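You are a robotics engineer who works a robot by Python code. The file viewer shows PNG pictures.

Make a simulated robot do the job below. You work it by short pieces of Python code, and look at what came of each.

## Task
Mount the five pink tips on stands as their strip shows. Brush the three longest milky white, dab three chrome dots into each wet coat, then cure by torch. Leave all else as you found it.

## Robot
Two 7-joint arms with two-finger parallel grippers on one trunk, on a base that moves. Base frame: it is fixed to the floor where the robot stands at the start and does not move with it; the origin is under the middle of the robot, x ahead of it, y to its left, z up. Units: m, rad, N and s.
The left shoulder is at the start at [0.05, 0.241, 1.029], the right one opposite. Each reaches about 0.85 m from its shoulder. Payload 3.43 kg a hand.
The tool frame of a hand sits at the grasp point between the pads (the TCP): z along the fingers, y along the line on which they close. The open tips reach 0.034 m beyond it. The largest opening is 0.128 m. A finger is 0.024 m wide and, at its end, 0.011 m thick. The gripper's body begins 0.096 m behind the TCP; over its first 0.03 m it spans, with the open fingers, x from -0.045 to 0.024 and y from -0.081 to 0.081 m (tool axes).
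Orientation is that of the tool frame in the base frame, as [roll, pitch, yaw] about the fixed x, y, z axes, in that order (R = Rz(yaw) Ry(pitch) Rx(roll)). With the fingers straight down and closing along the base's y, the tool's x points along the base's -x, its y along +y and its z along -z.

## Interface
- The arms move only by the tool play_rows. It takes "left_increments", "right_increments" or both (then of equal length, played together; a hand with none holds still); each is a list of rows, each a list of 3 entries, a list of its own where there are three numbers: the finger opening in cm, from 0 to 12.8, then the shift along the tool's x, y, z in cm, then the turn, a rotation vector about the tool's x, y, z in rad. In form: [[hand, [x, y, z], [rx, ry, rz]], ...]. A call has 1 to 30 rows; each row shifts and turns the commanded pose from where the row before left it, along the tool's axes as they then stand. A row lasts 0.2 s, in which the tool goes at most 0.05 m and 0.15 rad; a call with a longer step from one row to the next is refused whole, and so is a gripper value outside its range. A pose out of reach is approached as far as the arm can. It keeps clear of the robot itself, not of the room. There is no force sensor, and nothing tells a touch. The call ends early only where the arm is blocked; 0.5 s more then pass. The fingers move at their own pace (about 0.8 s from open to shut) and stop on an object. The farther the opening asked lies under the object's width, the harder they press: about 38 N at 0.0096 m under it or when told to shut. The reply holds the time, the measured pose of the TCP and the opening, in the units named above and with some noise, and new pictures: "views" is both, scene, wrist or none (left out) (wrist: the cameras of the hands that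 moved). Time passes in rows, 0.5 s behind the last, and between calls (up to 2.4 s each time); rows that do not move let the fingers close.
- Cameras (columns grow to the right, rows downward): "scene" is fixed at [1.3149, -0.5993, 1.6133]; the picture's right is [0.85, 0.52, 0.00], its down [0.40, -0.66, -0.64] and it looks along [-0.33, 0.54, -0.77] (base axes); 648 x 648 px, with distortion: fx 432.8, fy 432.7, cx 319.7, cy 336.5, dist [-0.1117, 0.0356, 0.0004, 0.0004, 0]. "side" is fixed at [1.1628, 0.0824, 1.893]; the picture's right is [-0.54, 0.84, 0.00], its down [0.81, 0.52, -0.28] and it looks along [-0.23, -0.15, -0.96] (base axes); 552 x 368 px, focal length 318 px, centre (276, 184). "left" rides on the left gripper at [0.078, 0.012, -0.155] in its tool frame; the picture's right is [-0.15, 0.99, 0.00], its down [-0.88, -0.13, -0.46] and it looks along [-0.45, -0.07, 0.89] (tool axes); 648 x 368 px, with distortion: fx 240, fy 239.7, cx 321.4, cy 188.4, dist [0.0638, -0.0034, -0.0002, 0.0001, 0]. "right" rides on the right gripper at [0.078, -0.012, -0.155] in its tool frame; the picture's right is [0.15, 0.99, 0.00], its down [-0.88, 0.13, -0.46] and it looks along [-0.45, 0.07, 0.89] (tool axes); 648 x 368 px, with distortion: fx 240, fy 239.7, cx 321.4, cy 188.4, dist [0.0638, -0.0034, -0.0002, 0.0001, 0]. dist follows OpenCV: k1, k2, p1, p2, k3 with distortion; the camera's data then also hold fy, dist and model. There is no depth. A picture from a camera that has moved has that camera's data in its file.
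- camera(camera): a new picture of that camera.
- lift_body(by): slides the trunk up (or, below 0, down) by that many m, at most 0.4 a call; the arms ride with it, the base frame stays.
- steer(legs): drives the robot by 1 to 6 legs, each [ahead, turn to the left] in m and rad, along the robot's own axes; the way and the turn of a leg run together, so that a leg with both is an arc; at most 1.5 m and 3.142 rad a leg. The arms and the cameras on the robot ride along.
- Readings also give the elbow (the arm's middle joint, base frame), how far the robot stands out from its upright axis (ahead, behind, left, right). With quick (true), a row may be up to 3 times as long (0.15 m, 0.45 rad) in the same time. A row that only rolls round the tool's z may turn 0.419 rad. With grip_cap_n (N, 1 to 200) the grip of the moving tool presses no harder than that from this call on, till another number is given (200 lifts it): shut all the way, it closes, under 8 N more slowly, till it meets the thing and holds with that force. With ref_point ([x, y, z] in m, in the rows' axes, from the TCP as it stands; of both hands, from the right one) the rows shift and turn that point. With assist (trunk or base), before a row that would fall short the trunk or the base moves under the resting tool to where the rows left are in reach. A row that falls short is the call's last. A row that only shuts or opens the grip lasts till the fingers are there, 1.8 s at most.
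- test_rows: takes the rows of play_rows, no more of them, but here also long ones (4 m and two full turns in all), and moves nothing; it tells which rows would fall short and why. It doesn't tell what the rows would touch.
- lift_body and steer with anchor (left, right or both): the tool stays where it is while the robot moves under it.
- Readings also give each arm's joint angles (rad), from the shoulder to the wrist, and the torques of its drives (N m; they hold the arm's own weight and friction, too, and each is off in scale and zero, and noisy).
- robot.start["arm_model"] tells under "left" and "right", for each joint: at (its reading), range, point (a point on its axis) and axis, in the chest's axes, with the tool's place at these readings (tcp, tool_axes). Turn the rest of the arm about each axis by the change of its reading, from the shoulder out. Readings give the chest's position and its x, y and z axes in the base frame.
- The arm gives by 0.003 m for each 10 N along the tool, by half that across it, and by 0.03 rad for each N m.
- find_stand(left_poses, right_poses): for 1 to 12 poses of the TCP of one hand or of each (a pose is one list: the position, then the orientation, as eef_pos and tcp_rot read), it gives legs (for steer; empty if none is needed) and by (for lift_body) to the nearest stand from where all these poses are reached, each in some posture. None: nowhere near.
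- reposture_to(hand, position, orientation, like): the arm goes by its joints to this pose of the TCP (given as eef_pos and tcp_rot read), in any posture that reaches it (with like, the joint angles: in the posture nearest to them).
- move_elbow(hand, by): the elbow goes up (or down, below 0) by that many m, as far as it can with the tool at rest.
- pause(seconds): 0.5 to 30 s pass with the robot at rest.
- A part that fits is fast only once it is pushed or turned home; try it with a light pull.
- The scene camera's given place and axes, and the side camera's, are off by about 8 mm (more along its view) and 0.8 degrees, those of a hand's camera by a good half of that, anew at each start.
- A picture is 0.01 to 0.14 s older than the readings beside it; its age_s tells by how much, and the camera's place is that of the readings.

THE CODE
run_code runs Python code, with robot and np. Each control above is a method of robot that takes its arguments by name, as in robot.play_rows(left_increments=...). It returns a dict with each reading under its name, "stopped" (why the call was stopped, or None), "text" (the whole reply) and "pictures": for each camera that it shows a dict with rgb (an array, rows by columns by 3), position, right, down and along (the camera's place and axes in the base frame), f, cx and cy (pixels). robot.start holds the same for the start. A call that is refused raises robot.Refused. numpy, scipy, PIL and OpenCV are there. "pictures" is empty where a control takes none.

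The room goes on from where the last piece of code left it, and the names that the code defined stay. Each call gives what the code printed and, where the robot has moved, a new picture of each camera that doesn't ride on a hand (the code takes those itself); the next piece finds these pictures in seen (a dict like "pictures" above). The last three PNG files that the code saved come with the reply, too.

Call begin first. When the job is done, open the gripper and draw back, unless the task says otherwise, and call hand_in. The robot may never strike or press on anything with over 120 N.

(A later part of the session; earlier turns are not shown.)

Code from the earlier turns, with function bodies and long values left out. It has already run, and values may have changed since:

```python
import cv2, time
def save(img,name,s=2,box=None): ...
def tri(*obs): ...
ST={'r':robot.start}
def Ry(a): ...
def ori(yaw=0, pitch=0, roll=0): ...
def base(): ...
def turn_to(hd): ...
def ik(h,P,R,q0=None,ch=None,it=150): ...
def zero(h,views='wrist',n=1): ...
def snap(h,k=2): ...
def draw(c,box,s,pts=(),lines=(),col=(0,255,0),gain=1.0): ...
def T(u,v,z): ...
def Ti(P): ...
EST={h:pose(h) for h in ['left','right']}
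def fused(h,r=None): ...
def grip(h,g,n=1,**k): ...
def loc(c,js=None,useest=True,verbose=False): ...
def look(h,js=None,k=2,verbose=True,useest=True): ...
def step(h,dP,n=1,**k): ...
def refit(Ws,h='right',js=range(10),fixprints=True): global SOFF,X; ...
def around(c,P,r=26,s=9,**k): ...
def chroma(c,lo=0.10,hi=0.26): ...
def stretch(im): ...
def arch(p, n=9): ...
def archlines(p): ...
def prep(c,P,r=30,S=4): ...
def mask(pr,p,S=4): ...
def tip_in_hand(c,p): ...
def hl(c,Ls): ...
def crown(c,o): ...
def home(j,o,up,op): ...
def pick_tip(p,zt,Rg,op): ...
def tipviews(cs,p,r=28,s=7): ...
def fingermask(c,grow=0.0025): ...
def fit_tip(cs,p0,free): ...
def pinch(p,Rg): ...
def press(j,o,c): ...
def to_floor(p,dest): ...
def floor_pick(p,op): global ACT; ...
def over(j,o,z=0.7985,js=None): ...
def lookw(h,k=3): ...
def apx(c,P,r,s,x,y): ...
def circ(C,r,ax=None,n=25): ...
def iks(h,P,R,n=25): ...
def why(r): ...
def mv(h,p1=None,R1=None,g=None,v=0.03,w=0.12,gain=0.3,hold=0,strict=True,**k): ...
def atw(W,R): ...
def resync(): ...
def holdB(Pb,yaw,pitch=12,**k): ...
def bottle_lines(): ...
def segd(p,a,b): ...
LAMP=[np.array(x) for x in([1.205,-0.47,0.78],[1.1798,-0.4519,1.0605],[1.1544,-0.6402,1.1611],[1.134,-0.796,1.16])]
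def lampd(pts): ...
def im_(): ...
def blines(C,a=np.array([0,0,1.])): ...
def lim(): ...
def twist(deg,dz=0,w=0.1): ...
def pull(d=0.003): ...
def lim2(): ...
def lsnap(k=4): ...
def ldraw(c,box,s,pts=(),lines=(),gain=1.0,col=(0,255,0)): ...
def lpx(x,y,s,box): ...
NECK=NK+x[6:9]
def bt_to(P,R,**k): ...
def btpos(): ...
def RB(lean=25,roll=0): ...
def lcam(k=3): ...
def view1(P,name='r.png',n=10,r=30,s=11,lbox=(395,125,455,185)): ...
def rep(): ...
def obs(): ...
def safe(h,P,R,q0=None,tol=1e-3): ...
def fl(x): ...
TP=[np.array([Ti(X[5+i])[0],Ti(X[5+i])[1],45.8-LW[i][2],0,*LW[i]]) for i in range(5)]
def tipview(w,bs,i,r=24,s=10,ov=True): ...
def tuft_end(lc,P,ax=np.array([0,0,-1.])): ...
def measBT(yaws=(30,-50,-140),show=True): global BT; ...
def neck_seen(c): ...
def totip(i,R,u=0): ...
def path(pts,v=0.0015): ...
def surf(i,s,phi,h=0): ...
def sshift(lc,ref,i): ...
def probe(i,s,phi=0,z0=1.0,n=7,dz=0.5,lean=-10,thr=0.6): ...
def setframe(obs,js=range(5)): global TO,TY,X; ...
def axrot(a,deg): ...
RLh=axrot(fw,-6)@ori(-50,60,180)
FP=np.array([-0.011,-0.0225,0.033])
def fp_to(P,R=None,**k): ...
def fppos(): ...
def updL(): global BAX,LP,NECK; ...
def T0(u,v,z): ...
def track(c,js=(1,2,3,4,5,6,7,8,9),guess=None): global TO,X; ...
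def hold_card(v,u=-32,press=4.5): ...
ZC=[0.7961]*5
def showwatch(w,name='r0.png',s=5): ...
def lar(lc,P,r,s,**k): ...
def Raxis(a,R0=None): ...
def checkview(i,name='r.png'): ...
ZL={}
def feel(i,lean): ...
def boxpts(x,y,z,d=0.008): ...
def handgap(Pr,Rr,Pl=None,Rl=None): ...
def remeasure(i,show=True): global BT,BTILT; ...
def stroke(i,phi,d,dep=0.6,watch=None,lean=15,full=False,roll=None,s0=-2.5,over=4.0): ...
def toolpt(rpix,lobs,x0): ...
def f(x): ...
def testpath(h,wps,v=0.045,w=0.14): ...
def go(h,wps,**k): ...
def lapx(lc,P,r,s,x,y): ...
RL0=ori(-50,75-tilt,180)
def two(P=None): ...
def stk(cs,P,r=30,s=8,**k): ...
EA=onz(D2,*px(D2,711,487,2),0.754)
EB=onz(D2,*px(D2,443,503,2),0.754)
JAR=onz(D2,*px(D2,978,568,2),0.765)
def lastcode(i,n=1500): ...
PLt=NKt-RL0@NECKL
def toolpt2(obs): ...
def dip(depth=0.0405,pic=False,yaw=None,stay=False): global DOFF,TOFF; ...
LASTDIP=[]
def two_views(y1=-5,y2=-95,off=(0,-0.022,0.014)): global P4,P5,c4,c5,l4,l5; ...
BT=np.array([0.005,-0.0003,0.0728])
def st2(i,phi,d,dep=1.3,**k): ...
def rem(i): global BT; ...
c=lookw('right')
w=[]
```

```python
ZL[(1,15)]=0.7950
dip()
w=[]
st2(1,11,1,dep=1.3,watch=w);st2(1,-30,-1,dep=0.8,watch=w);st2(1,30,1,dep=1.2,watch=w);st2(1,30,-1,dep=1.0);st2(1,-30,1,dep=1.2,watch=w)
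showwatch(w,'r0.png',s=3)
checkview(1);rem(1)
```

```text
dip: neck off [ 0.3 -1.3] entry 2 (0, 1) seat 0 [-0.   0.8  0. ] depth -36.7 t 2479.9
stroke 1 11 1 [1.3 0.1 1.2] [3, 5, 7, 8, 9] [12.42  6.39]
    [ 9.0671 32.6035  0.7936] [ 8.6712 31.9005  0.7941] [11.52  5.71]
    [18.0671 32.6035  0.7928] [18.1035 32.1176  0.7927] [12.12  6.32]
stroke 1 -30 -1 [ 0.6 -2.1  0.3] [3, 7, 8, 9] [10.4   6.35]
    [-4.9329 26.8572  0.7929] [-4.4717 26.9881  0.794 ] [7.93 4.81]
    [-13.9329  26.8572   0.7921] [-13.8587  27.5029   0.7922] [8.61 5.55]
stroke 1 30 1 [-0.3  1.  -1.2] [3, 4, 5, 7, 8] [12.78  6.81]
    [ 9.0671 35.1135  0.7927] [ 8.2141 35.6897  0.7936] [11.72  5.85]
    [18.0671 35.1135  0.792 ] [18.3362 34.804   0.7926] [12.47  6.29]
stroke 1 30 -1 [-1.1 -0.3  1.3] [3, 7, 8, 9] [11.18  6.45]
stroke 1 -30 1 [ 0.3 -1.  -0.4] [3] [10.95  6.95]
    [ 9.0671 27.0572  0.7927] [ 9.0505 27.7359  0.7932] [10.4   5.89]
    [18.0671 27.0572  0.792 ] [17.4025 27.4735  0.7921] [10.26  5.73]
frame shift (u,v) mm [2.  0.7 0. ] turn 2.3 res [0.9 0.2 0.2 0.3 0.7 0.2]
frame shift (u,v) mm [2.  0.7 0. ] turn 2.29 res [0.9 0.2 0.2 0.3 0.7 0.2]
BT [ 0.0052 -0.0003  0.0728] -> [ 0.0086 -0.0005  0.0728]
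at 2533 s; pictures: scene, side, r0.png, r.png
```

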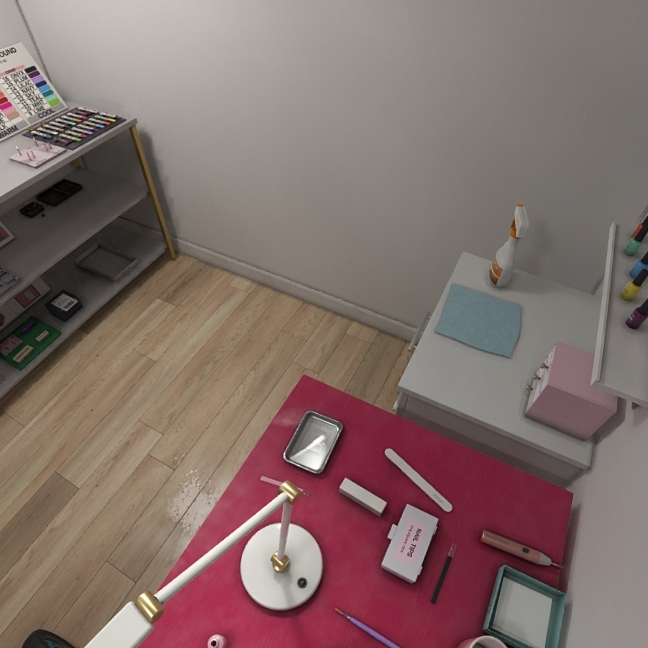

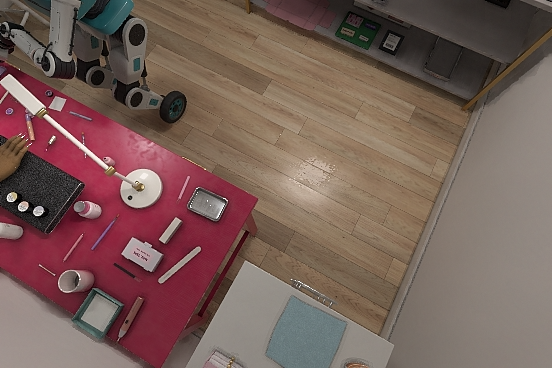

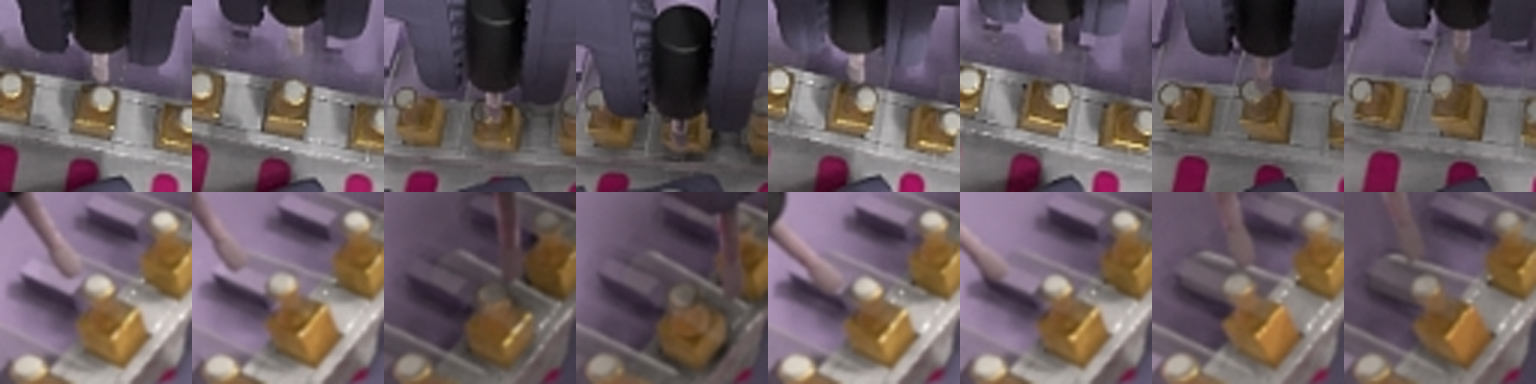

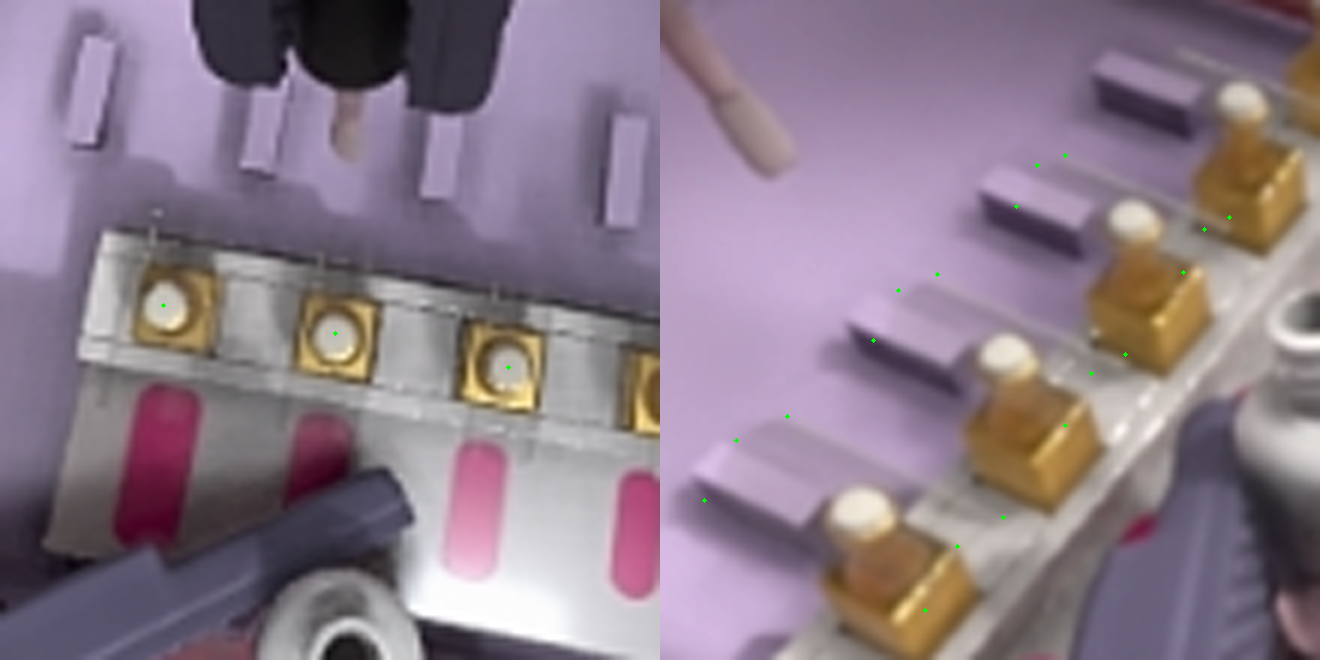

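```python
BT[2]=0.0724;BT[0]=0.0087;BTILT=9.0;TOFF=np.zeros(3);DOFF=np.zeros(3)
bt_to(surf(2,40,0,40),RB(10),v=0.015)
hold_card(-1,u=-26,press=5.5)
bt_to(surf(2,25,0,25),RB(0),v=0.015,hold=1)
c=lookw('right');track(c,(0,4,5,6,7,8,9));PR=[0,4,5,6,8,9]
def feel2(i,lean):
    R=RB(lean)@Ry(-BTILT);ZC[i]=0.7955
    if btpos()[2]>0.815: bt_to(np.r_[surf(i,0,0)[:2],0.826],R,v=0.025)
    bt_to(surf(i,0,0,3.5),R,v=0.012,hold=1);look('right',PR,k=1,verbose=False);out=[]
    path([surf(i,0,0,0.8)])
    for h in (0.2,-0.4,-1.0,-1.6,-2.2,-2.8):
        path([surf(i,0,0,h)]);c=loc(snap('right',1),PR,False);hm=((c['Pt']+c['Rt']@BT)[2]-ZC[i])*1000;out.append((h,round(float(hm),2),float(c['tq'][0]),float(c['tq'][2])))
        if hm-h>1.5 and h<-1.5: break
    path([surf(i,0,0,5)],0.003);print('feel',i,lean,out)
dip(pic=True)
feel2(2,8)
print([round(handgap(surf(2,-TP[2][4]/2-4,ph)-RB(l,r)@Ry(-BTILT)@BT,RB(l,r)@Ry(-BTILT)),3) for l,ph,r in ((0,30,0),(0,11,0),(0,-11,5),(0,-30,15))])
```

```text
hold [-26.6693  -1.3887   0.7594] [7.32, -2.18, 1.14, 1.0, 0.63, 0.01, 0.22]
frame shift (u,v) mm [1.5 1.1 0. ] turn 1.76 res [0.3 0.4 0.3 0.1]
frame shift (u,v) mm [1.4 1.1 0. ] turn 1.74 res [0.2 0.4 0.3 0.1]
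dip: neck off [-0.5 -0.1] entry 0 (0, 0) seat 0 [0. 0. 0.] depth -37.1 t 2548.2
feel 2 8 [(0.2, 0.71, 10.64, 6.29), (-0.4, -0.81, 11.14, 6.64), (-1.0, -1.46, 11.05, 6.47), (-1.6, -1.7, 10.97, 6.23), (-2.2, -1.69, 11.21, 6.56), (-2.8, -1.24, 10.03, 5.53)]
[np.float64(0.018), np.float64(0.019), np.float64(0.03), np.float64(0.036)]
at 2560 s; pictures: scene, side, d.png
```

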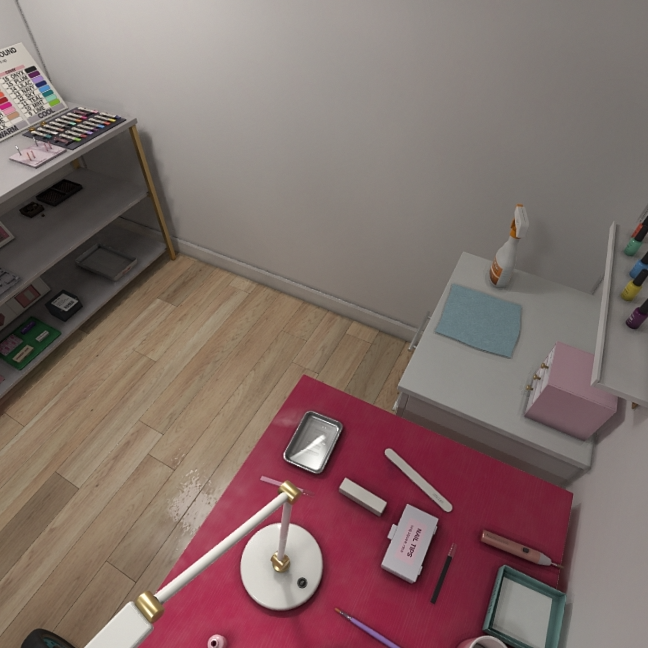

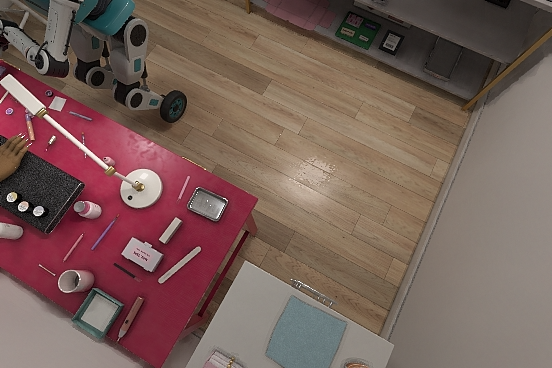

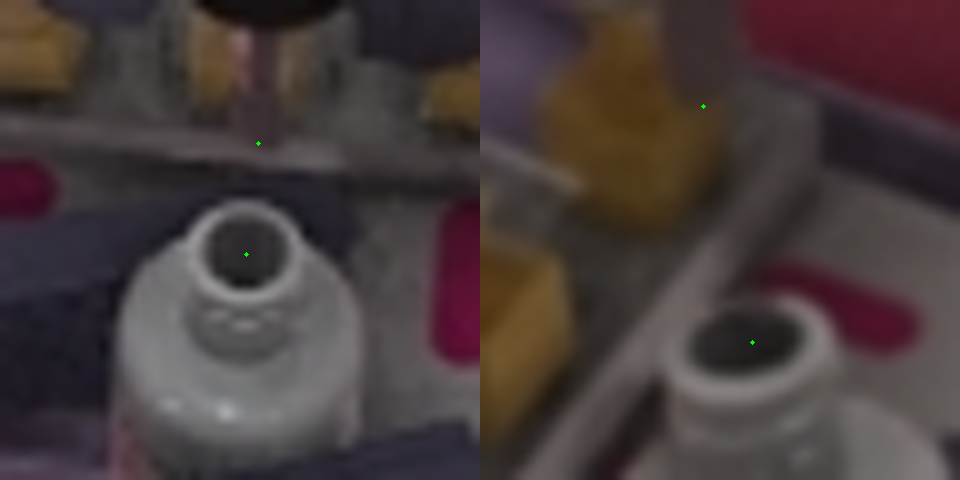

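```python
ZL[(2,15)]=0.7942
w=[]
st2(2,11,1,dep=1.1,watch=w);st2(2,-11,-1,dep=0.9,watch=w);st2(2,-11,1,dep=1.1);st2(2,11,-1,dep=0.9)
st2(2,0,-1,dep=0.9,full=True,watch=w)
showwatch(w,'r0.png',s=3)
checkview(2);rem(2)
```

```text
stroke 2 11 1 [-0.2 -0.4  0.6] [0, 4, 5, 6, 8, 9] [11.08  6.35]
    [8.5265 2.9387 0.793 ] [8.4428 2.556  0.7935] [10.36  5.09]
    [16.0265  2.9387  0.7924] [14.9764  2.774   0.793 ] [11.72  6.04]
stroke 2 -11 -1 [-1.3  0.2 -0.6] [6, 8, 9] [10.22  6.27]
    [-5.4735  0.2377  0.793 ] [-5.715  -0.7078  0.7939] [8.85 5.94]
    [-12.9735   0.2377   0.7924] [-12.6387  -1.2583   0.793 ] [9.64 6.12]
stroke 2 -11 1 [-0.1 -0.8 -0.5] [5, 8, 9] [10.76  6.46]
stroke 2 11 -1 [-0.3  0.7  1.2] [5, 6, 8, 9] [10.42  5.97]
stroke 2 0 -1 [-0.3  0.3 -0.1] [5, 6, 8, 9] [10.22  6.45]
    [9.0265 1.6073 0.7943] [9.1835 1.2284 0.794 ] [10.33  6.16]
    [5.5265 1.6073 0.7938] [5.0737 1.3995 0.7938] [10.04  6.15]
    [-5.4735  1.6073  0.7931] [-6.3172  0.971   0.7942] [9.2  5.52]
    [-12.9735   1.6073   0.7925] [-12.4305   1.1956   0.7926] [9.15 5.58]
frame shift (u,v) mm [2.4 0.2 0. ] turn 2.56 res [0.7 0.4 0.5 0.6]
frame shift (u,v) mm [2.4 0.2 0. ] turn 2.57 res [0.7 0.5 0.5 0.6]
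BT [ 0.0087 -0.0001  0.0724] -> [ 0.0087 -0.0005  0.0724]
at 2610 s; pictures: scene, side, r0.png, r.png
```

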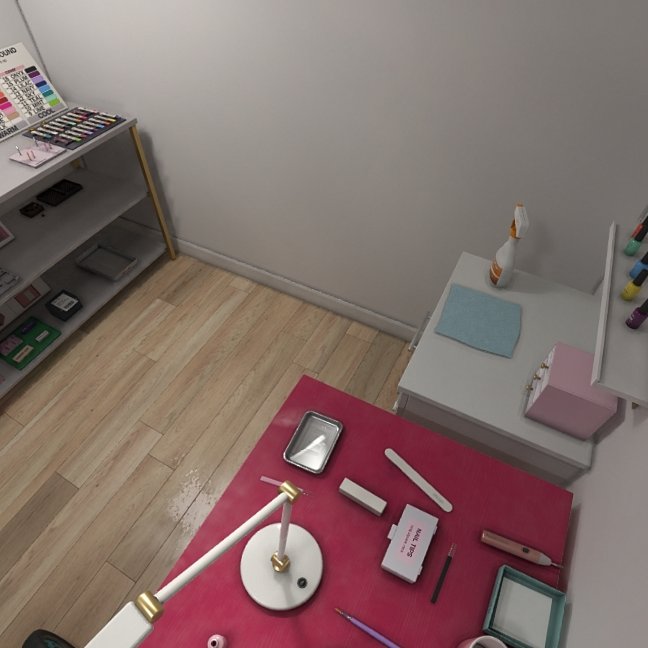

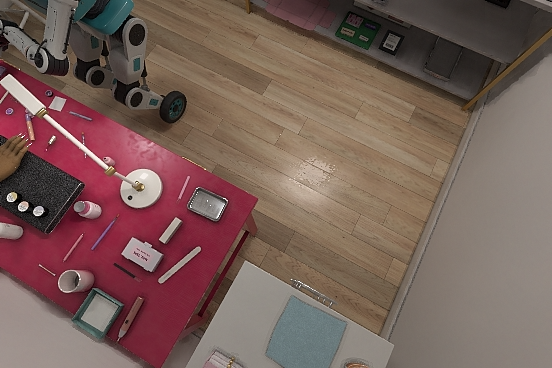

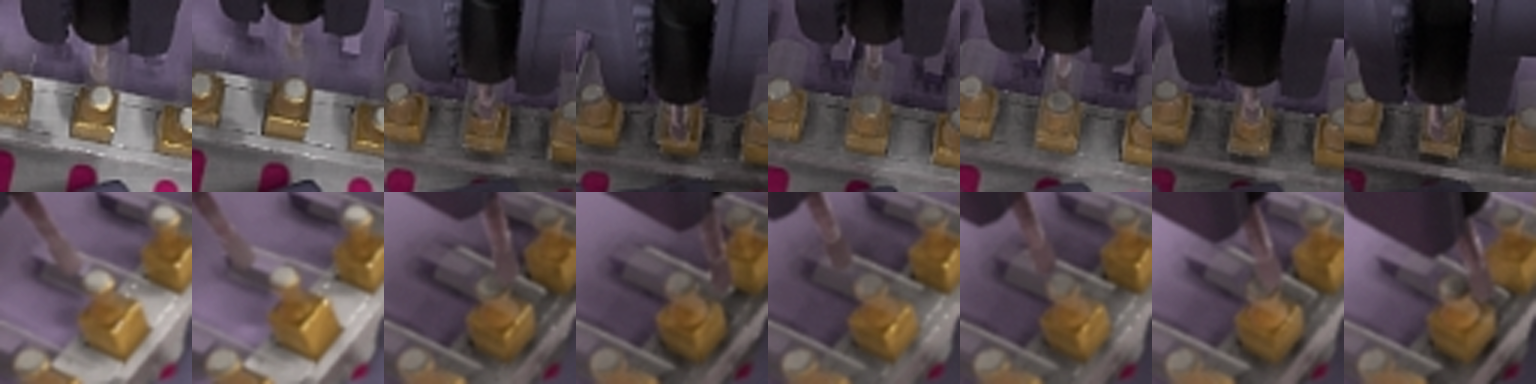

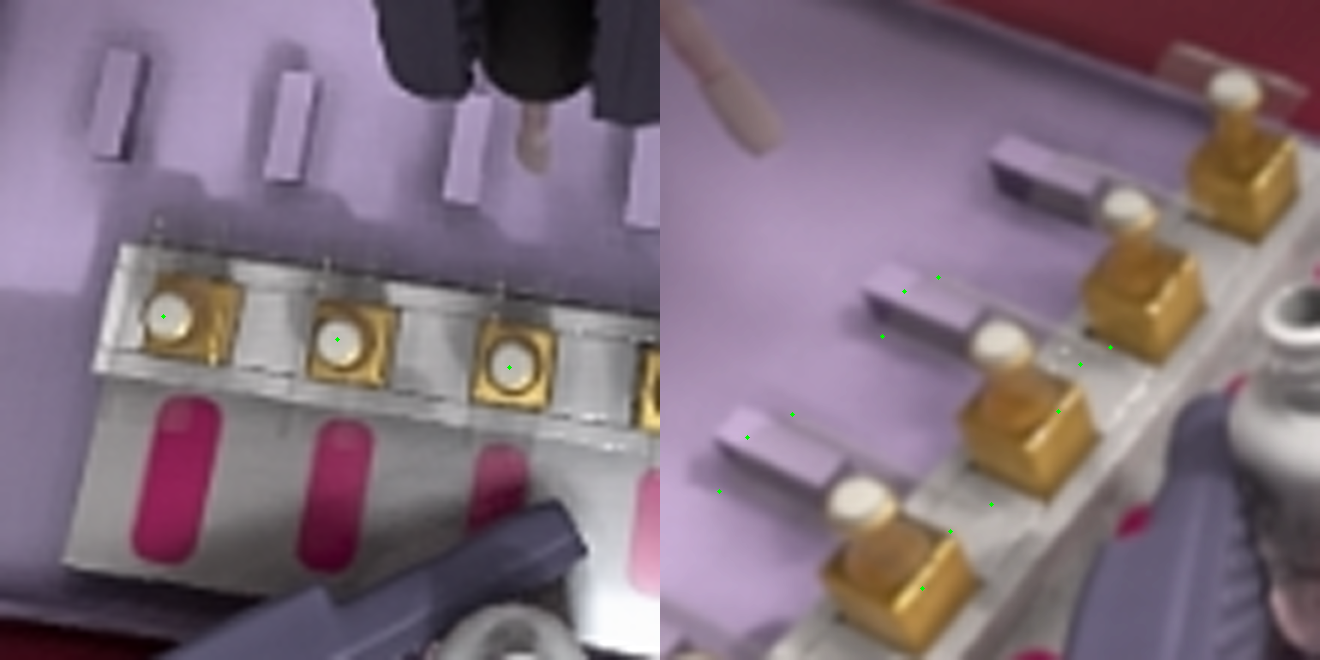

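```python
dip()
w=[]
st2(2,31,1,dep=1.1,watch=w);st2(2,-31,-1,dep=0.7,watch=w);st2(2,-31,1,dep=1.0);st2(2,31,-1,dep=1.0)
showwatch(w,'r0.png',s=4)
checkview(2);rem(2)
```

```text
dip: neck off [ 0.5 -0.3] entry 0 (0, 0) seat 0 [0. 0. 0.] depth -37.4 t 2617.8
stroke 2 31 1 [ 0.3 -0.8 -0.3] [0, 4, 5, 6, 8, 9] [11.37  5.92]
    [8.5265 5.201  0.7921] [7.4533 5.6108 0.7927] [11.81  5.73]
    [16.0265  5.201   0.7915] [14.4574  5.1289  0.7916] [12.35  6.34]
stroke 2 -31 -1 [-1.   0.1 -0.8] [5, 6, 8, 9] [9.44 6.43]
    [-5.4735 -2.1924  0.7922] [-4.7252 -1.776   0.7937] [8.09 5.52]
    [-12.9735  -2.1924   0.7916] [-12.9259  -1.5541   0.7922] [7.85 5.74]
stroke 2 -31 1 [0.7 0.9 0.7] [8] [9.92 6.82]
stroke 2 31 -1 [-1.6  0.5  2.2] [5, 6, 8, 9] [9.8  6.41]
frame shift (u,v) mm [ 1.9 -0.1  0. ] turn 2.52 res [0.7 0.4 0.6 0.5 0.4]
frame shift (u,v) mm [ 2.  -0.1  0. ] turn 2.51 res [0.7 0.4 0.6 0.5 0.3]
BT [ 0.0087 -0.0001  0.0724] -> [ 0.0086 -0.0004  0.0724]
at 2658 s; pictures: scene, side, r0.png, r.png
```

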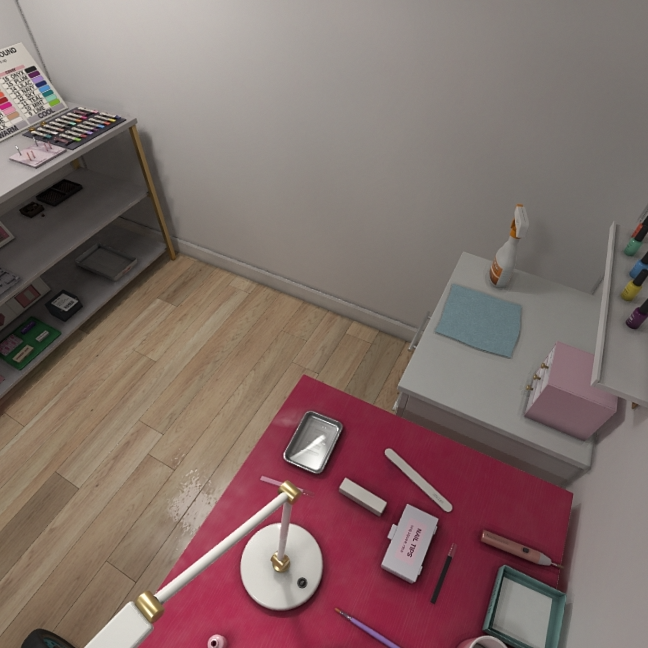

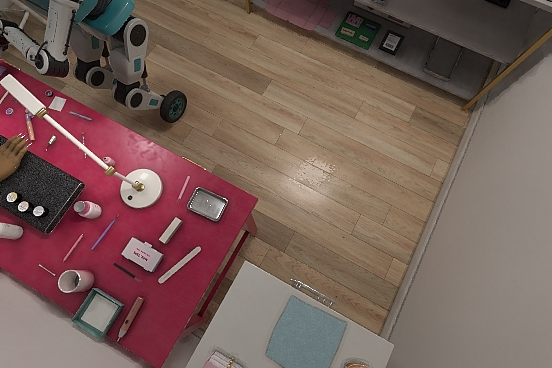

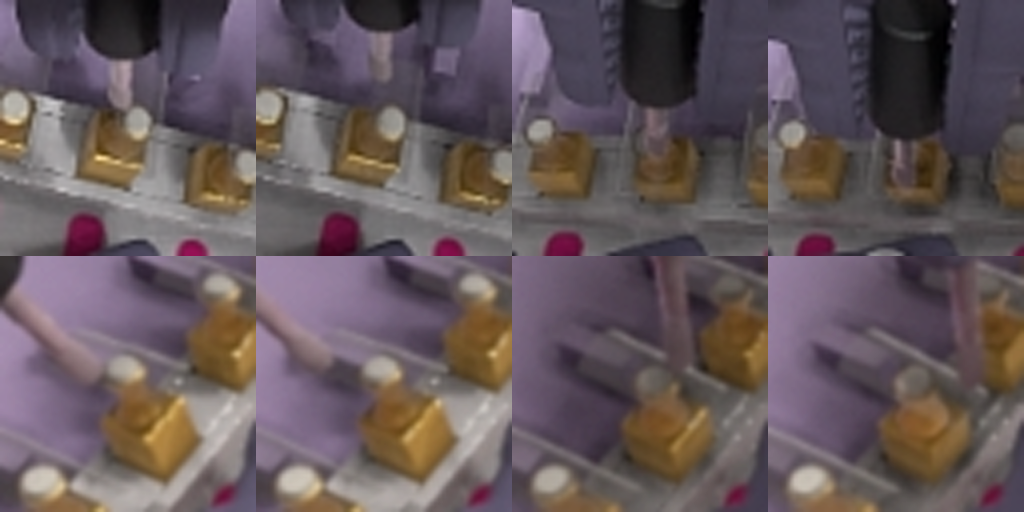

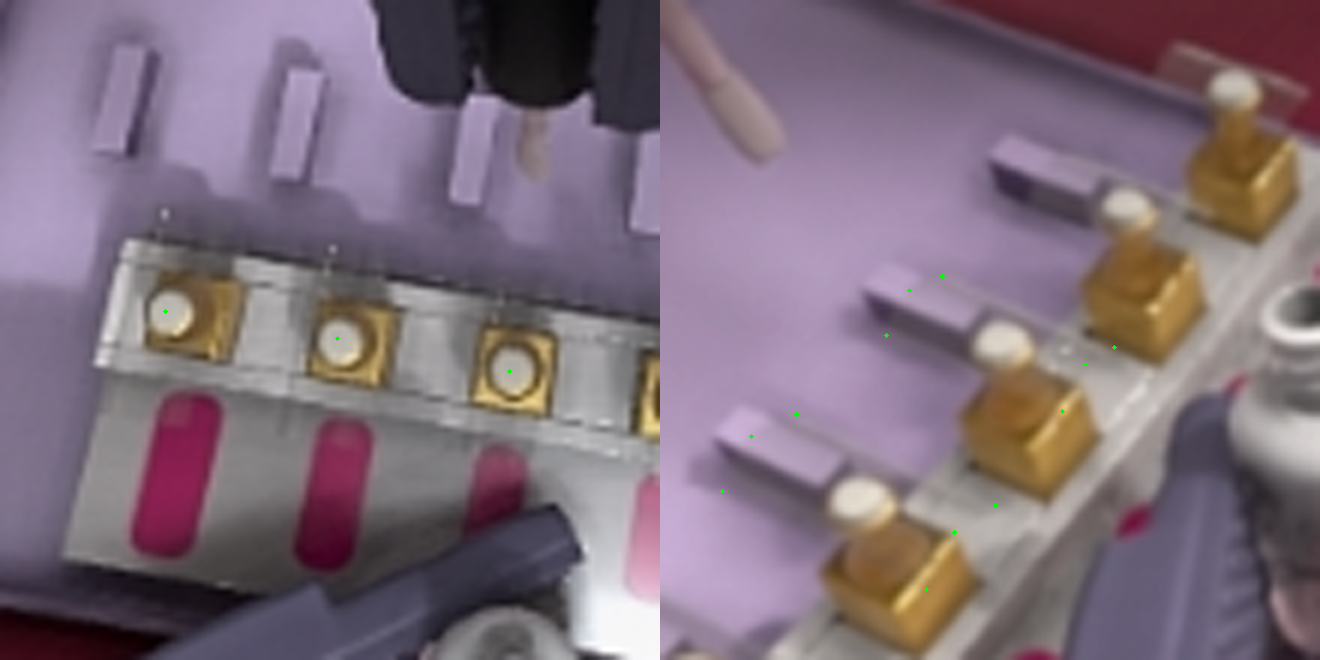

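```python
go('right',[((1.25,-1.43,0.99),ori(5,0))],v=0.025)
P_,R_=EST['left'];step('left',[0,0,0.7595-(P_+R_@FP)[2]],3);step('left',[0,0,0.01],3);zero('left','none',1);EST['left']=fused('left')
go('left',[(T(-40,10,0.83)-RLh@FP,RLh),([1.15,-1.25,0.89],RL0),(PLt,RL0)],v=0.018,w=0.06,hold=1);updL()
bt_to(NECK+[0.01,-0.07,0.03],ori(-5,9),v=0.02)
TOFF=np.zeros(3);DOFF=np.zeros(3)
n,ok=dip(depth=0.0415,pic=True,yaw=-5,stay=True)
save(np.vstack([cv2.resize(LASTDIP[0],(360,360)),two(NECK+[0,0,0.01])]),'e.png',1.0)
```

```text
dip: neck off [-0.3  0.9] entry 0 (0, 0) seat 0 [0. 0. 0.] depth -38.3 t 2676.9
at 2677 s; pictures: scene, side, d.png, e.png
```

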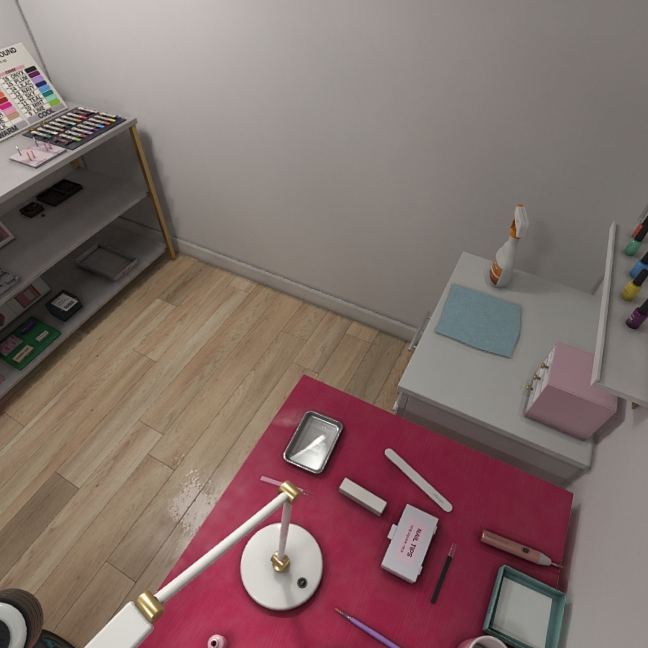

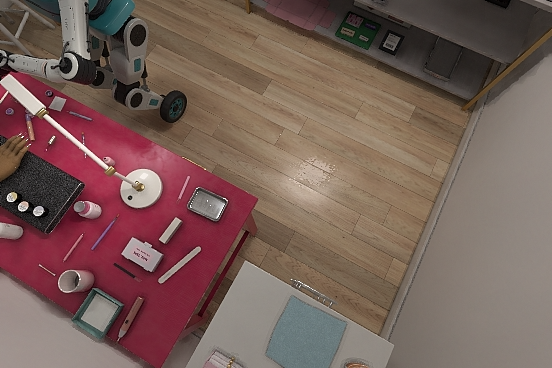

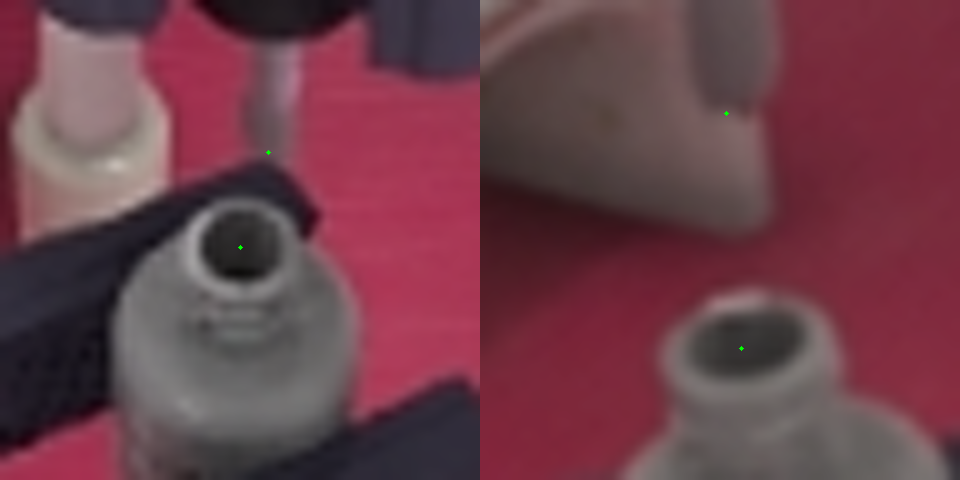

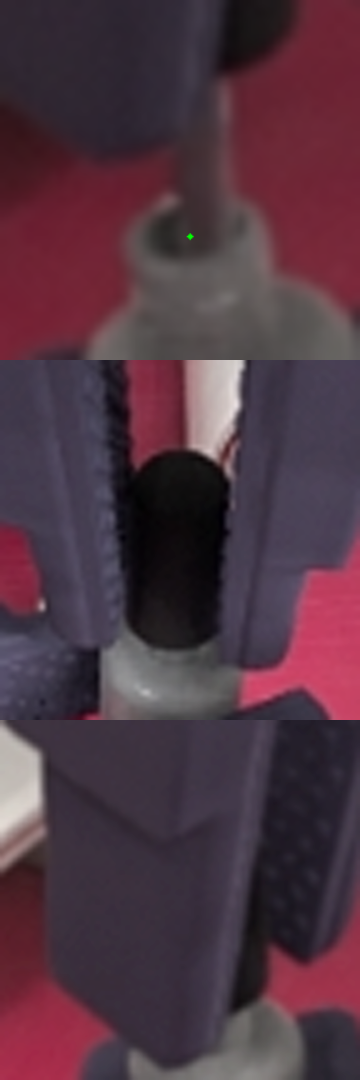

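```python
step('right',[0,0,0.001]);grip('right',1.95,2);grip('right',4.2,2)
P,R=EST['right'];mv('right',P+[0,0,0.035],R,v=0.01)
n0=NECK+np.array([0.0002,-0.0007,0])
mv('right',n0+[0,0,0.068],ori(-20),g=5.0,hold=1)
updL();c=lookw('right');lc=lcam(3);Pq=NECK+[0,0,0.015]
save(np.hstack([around(c,Pq,36,8,pts=[NECK,NECK+BAX*0.0257],gain=1.4),lar(lc,Pq,36,8,pts=[NECK,NECK+BAX*0.0257],gain=1.4)]),'d.png',1)
```

```text
at 2683 s; pictures: scene, side, d.png
```

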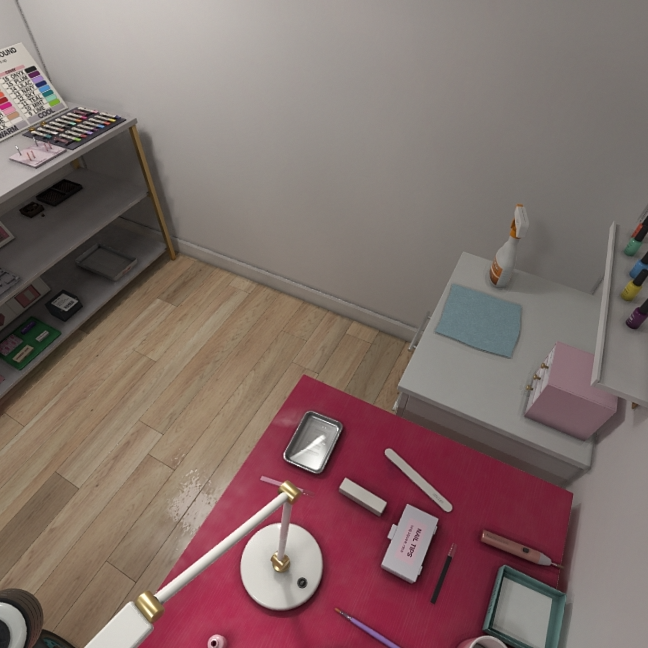

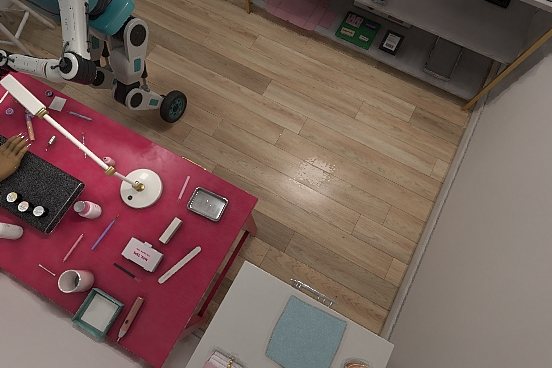

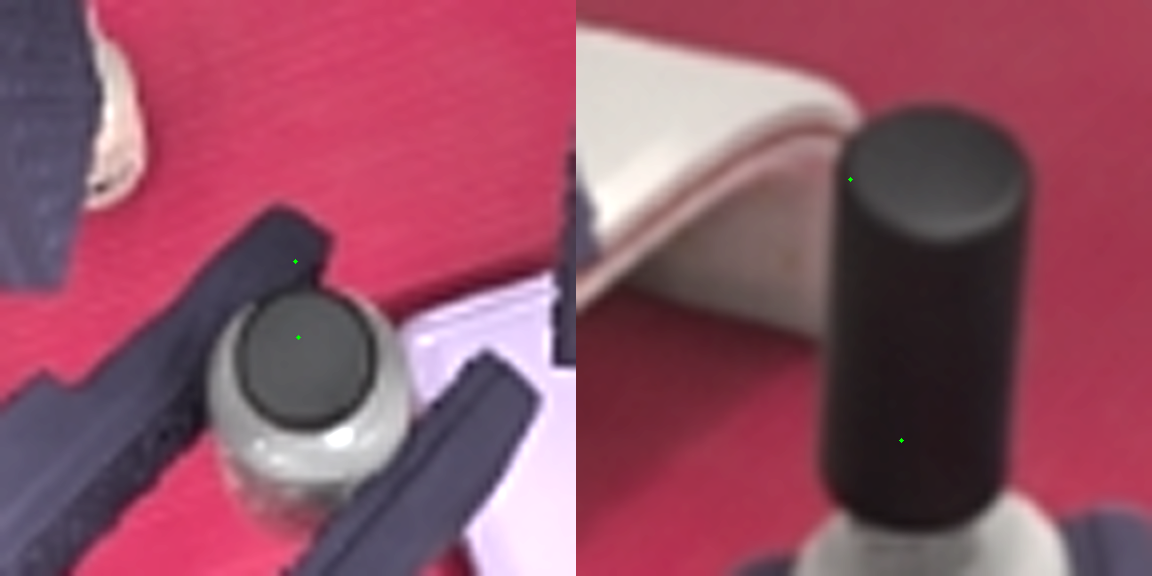

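```python
ct,res=tri(apx(c,Pq,36,8,306,355),lapx(lc,Pq,36,8,361,170));print((ct-NECK)*1000,res)
d=ct-n0;yaw=np.degrees(np.arctan2(d[1],d[0]))%360-270;print(yaw)
mv('right',n0+[0,0,0.068],ori(yaw),g=5.2,hold=1)
mv('right',n0+[0,0,0.038],ori(yaw),v=0.01,hold=1,gain=0)
for g in (3.6,3.0,2.4,1.95,1.85): grip('right',g,2)
grip('right',3.8,2)
mv('right',n0+[0,0,0.068],ori(yaw),v=0.01)
mv('right',n0+[0,0,0.068],ori(-50),v=0.006,hold=1)
updL();c=lookw('right');lc=lcam(3);Pq=NECK+[0,0,0.015]
save(np.hstack([around(c,Pq,36,8,pts=[NECK,NECK+BAX*0.0257],gain=1.4),lar(lc,Pq,36,8,pts=[NECK,NECK+BAX*0.0257],gain=1.4)]),'d.png',1)
```

```text
[-11.7051   1.7353  29.7103] [0.0007, 0.0007]
-107.73245920898336
at 2696 s; pictures: scene, side, d.png
```

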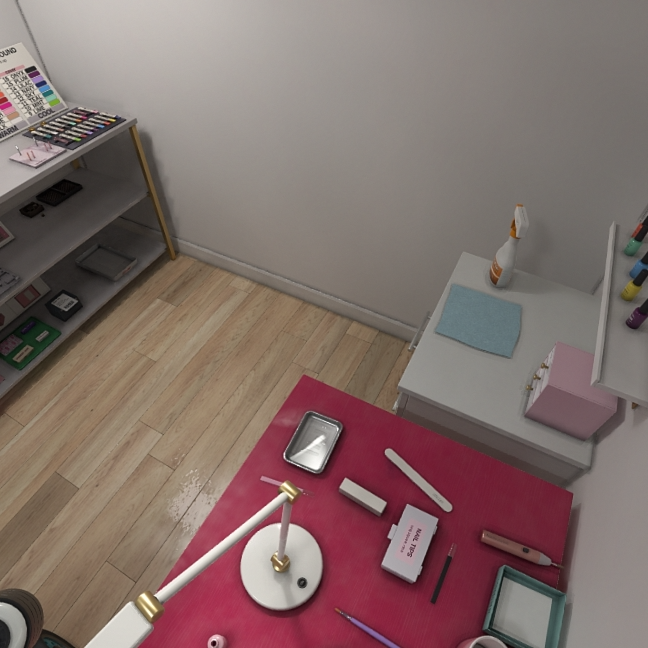

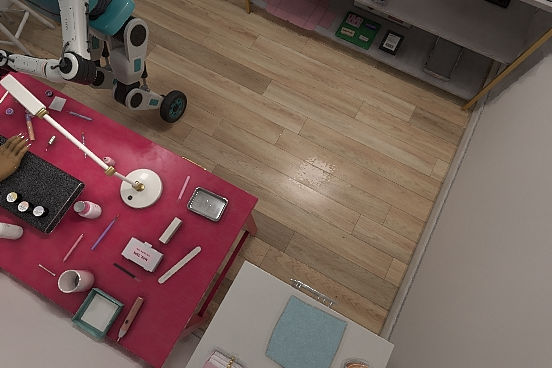

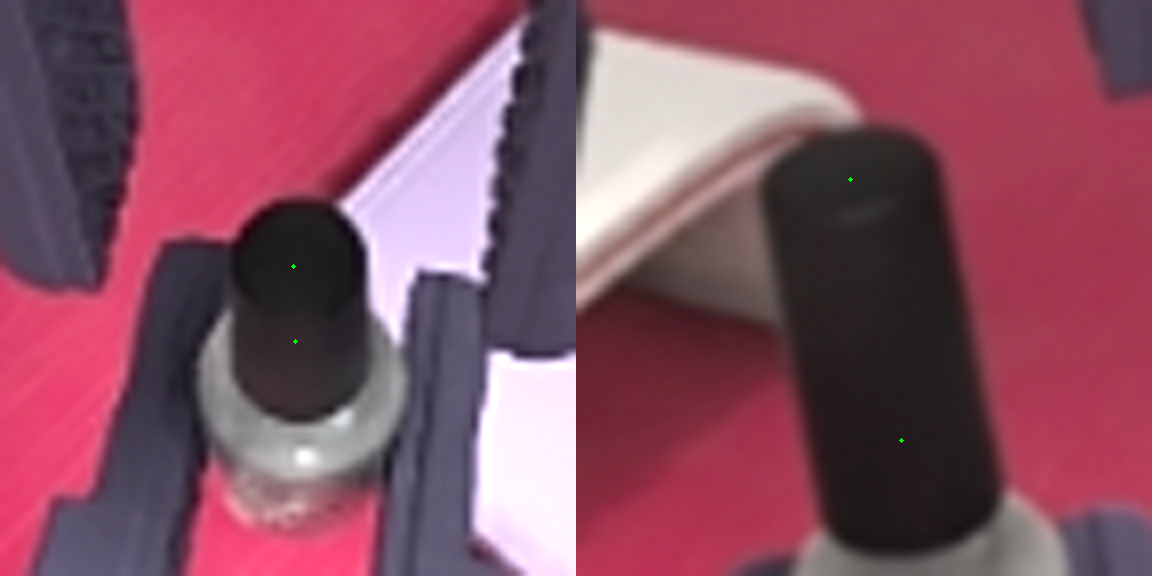

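```python
go('right',[((1.21,-1.40,1.03),ori(-30,0))],v=0.03)
b,h=base();q=np.array(ST['r']['left_joint angles'])
WL=[([1.15,-1.18,0.95],ori(-52,72.5,180)),([1.07,-1.03,0.93],ori(-52,72.5,180)),([1.04,-0.85,0.90],ori(-35,72.5,180)),([0.98,-0.65,0.88],ori(0,72.5,180)),([0.90,-0.52,0.88],ori(30,72.5,180))]
for P,R in WL:
    q,e,pts=ik('left',P,R,q);print(q.round(2),round(e,4),round(lampd(pts),3),pts[3].round(2))
print(testpath('left',WL))
BTd=np.array([0.075,0,0.0305])
q=np.array(ST['r']['right_joint angles'])
for name,tgt in [('tip1',surf(0,0,0)),('tip3',surf(2,0,0)),('jar',JAR)]:
  for yaw,p in [(6,45),(40,50),(60,50),(80,50),(96,50),(96,60)]:
    R=ori(yaw,p);q1,e,pts=ik('right',tgt-R@BTd,R,[1.5,1.3,-1.7,2.0,-2.0,1.0,-1.8]);print(name,yaw,p,q1.round(2),round(e,4))
```

```text
[ 1.33  0.89 -1.72  2.26  0.03 -0.46 -1.83] 0.0 0.204 [ 0.93 -0.72  1.08]
[-0.21  1.53 -0.35  2.42  0.32  0.03 -2.37] 0.0 0.264 [ 0.74 -0.65  1.11]
[-1.06  0.82  0.74  2.22 -0.91  0.6  -1.33] 0.0 0.343 [ 0.56 -0.73  1.02]
[-1.12  0.51  0.95  2.04 -0.91  0.49 -1.3 ] 0.0 0.427 [ 0.5 -0.8  1. ]
[-1.12  0.4   1.05  1.97 -1.39  0.24 -0.73] 0.0 0.427 [ 0.49 -0.83  1.  ]
True
tip1 6 45 [ 1.43  0.9  -1.81  2.36 -2.68  1.35 -1.53] 0.0
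tip1 40 50 [ 1.41  1.21 -1.82  2.33 -2.58  0.64 -2.22] 0.0
tip1 60 50 [ 2.05  1.07 -2.54  2.17 -1.85  0.13 -2.97] 0.0005
tip1 80 50 [ 1.98  0.96 -2.54  2.17 -2.03  0.05 -2.97] 0.0644
tip1 96 50 [ 1.84  0.78 -2.54  1.74 -2.83 -0.61 -2.28] 0.0796
tip1 96 60 [ 1.8   0.84 -2.54  1.61 -2.83 -0.86 -2.3 ] 0.051
tip3 6 45 [ 1.43  1.14 -1.8   2.38 -2.68  1.18 -1.67] 0.0
tip3 40 50 [ 1.42  1.39 -1.83  2.27 -2.32  0.47 -2.54] 0.0
tip3 60 50 [ 2.03  1.23 -2.54  2.19 -1.96  0.19 -2.97] 0.0336
tip3 80 50 [ 1.94  1.1  -2.54  2.17 -2.15  0.07 -2.97] 0.0973
tip3 96 50 [ 1.74  0.85 -2.54  1.51 -2.83 -0.87 -2.35] 0.1047
tip3 96 60 [ 1.71  0.87 -2.54  1.38 -2.83 -1.12 -2.34] 0.0708
jar 6 45 [ 1.35 -0.18 -1.82  1.77 -2.56  1.72 -1.19] 0.0
jar 40 50 [ 1.36  0.09 -1.88  2.03 -2.81  1.28 -1.56] 0.0
jar 60 50 [ 1.38  0.24 -1.87  2.03 -2.74  0.89 -1.9 ] 0.0
jar 80 50 [ 1.51  0.29 -1.96  1.94 -2.42  0.45 -2.33] 0.0
jar 96 50 [ 1.93 -0.   -2.44  1.8  -1.78 -0.22 -2.74] 0.0
jar 96 60 [ 1.65  0.29 -2.23  1.82 -2.34 -0.14 -2.51] 0.0
at 2698 s; pictures: scene, side
```

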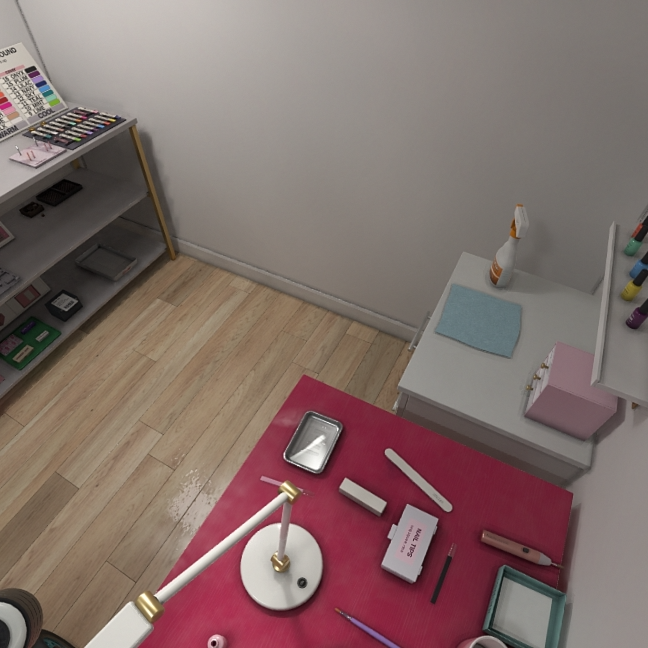

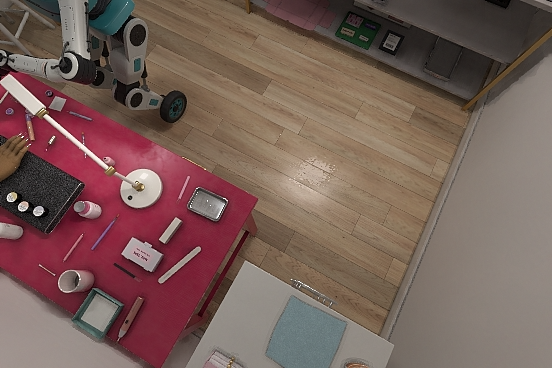

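```python
q=np.array(ST['r']['left_joint angles'])
WL=[([1.19,-1.15,0.91],ori(-45,72.5,180)),([1.16,-1.0,0.89],ori(-32,72.5,180)),([1.11,-0.85,0.875],ori(-12,72.5,180)),([1.03,-0.68,0.87],ori(12,72.5,180)),([0.93,-0.56,0.87],ori(32,72.5,180))]
for P,R in WL:
    q,e,pts=ik('left',P,R,q);print(q.round(2),round(e,4),round(lampd(pts),3),pts[3].round(2))
go('left',WL,v=0.02,w=0.06)
print(ST['r']['left_joint angles'],ST['r']['left_elbow'],ST['r']['stands out'])
save(snap('left',2)['rgb'],'l.png',1.5)
```

```text
[ 1.16  0.89 -1.64  2.14 -0.11 -0.46 -1.78] 0.0 0.223 [ 0.92 -0.72  1.04]
[ 0.83  1.32 -1.44  2.27 -0.52 -0.4  -1.46] 0.0 0.27 [ 0.8  -0.66  1.07]
[ 0.53  1.67 -1.4   2.31 -1.03 -0.64 -0.85] 0.0 0.325 [ 0.72 -0.65  1.14]
[ 0.45  1.92 -1.6   2.23 -1.14 -0.95 -0.46] 0.0 0.393 [ 0.69 -0.66  1.21]
[ 0.41  2.02 -1.79  2.11 -1.06 -1.13 -0.22] 0.0 0.421 [ 0.68 -0.67  1.23]
[0.475, 2.042, -1.827, 2.122, -1.072, -1.096, -0.236] [0.6655, -0.6762, 1.2316] [0.553, 0.28, 0.667, 0.492]
at 2709 s; pictures: scene, side, l.png
```

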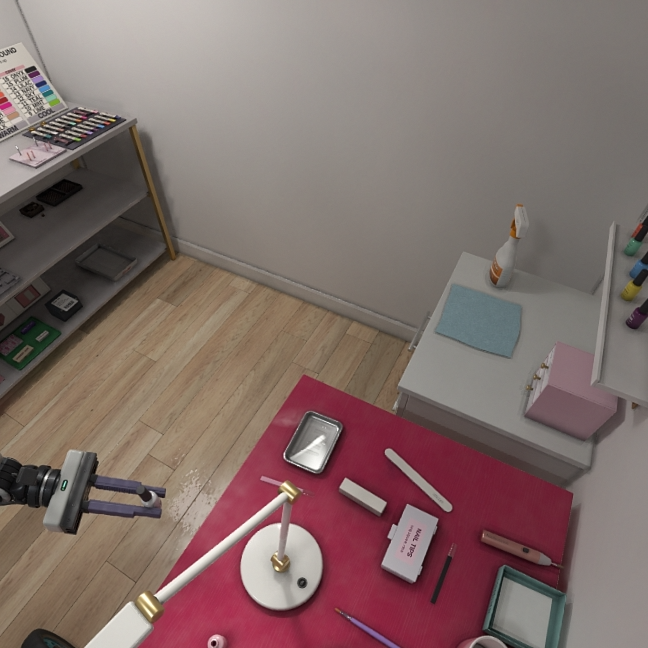

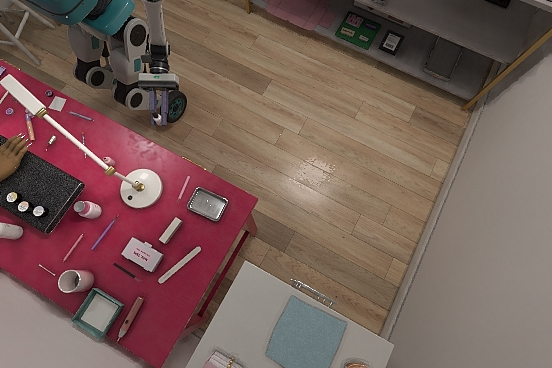

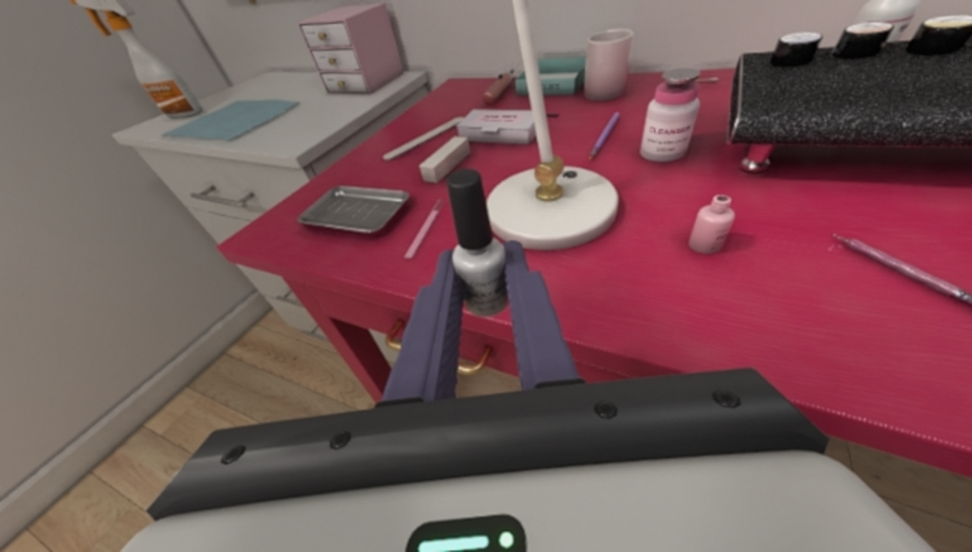

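```python
turn_to(28);resync();print(base(),LAMP)
ax=(EA-EB)/np.linalg.norm(EA-EB);AZ=np.degrees(np.arctan2(ax[1],ax[0]));G=EB+ax*0.046;print(AZ,G)
for z in (0.785,0.83,0.86):
    q,e,pts=ik('right',np.r_[G[:2],z],ori(AZ));print(q.round(2),round(e,4),round(lampd(pts),3))
go('right',[((1.12,-1.08,0.90),ori(-60)),((1.085,-0.96,0.84),ori(AZ)),(np.r_[G[:2],0.825],ori(AZ))],v=0.025,g=3.0,hold=1)
D4=lookw('right',4)
save(draw(D4,(240,150,410,368),6,pts=[EA,EB,G]),'a.png',1)
```

```text
(array([ 0.7014, -1.1991,  0.    ]), np.float64(28.13222774092342)) [array([ 1.205, -0.47 ,  0.78 ]), array([ 1.1798, -0.4519,  1.0605]), array([ 1.1544, -0.6402,  1.1611]), array([ 1.134, -0.796,  1.16 ])]
-77.1874882904941 [ 1.069  -0.8759  0.754 ]
[ 1.4  -0.23 -1.71  0.91 -1.64  1.4  -0.14] 0.0 0.173
[ 1.49 -0.21 -1.68  0.97 -1.58  1.45 -0.12] 0.0 0.139
[ 1.55 -0.21 -1.66  0.99 -1.54  1.49 -0.11] 0.0 0.121
at 2717 s; pictures: scene, side, a.png
```

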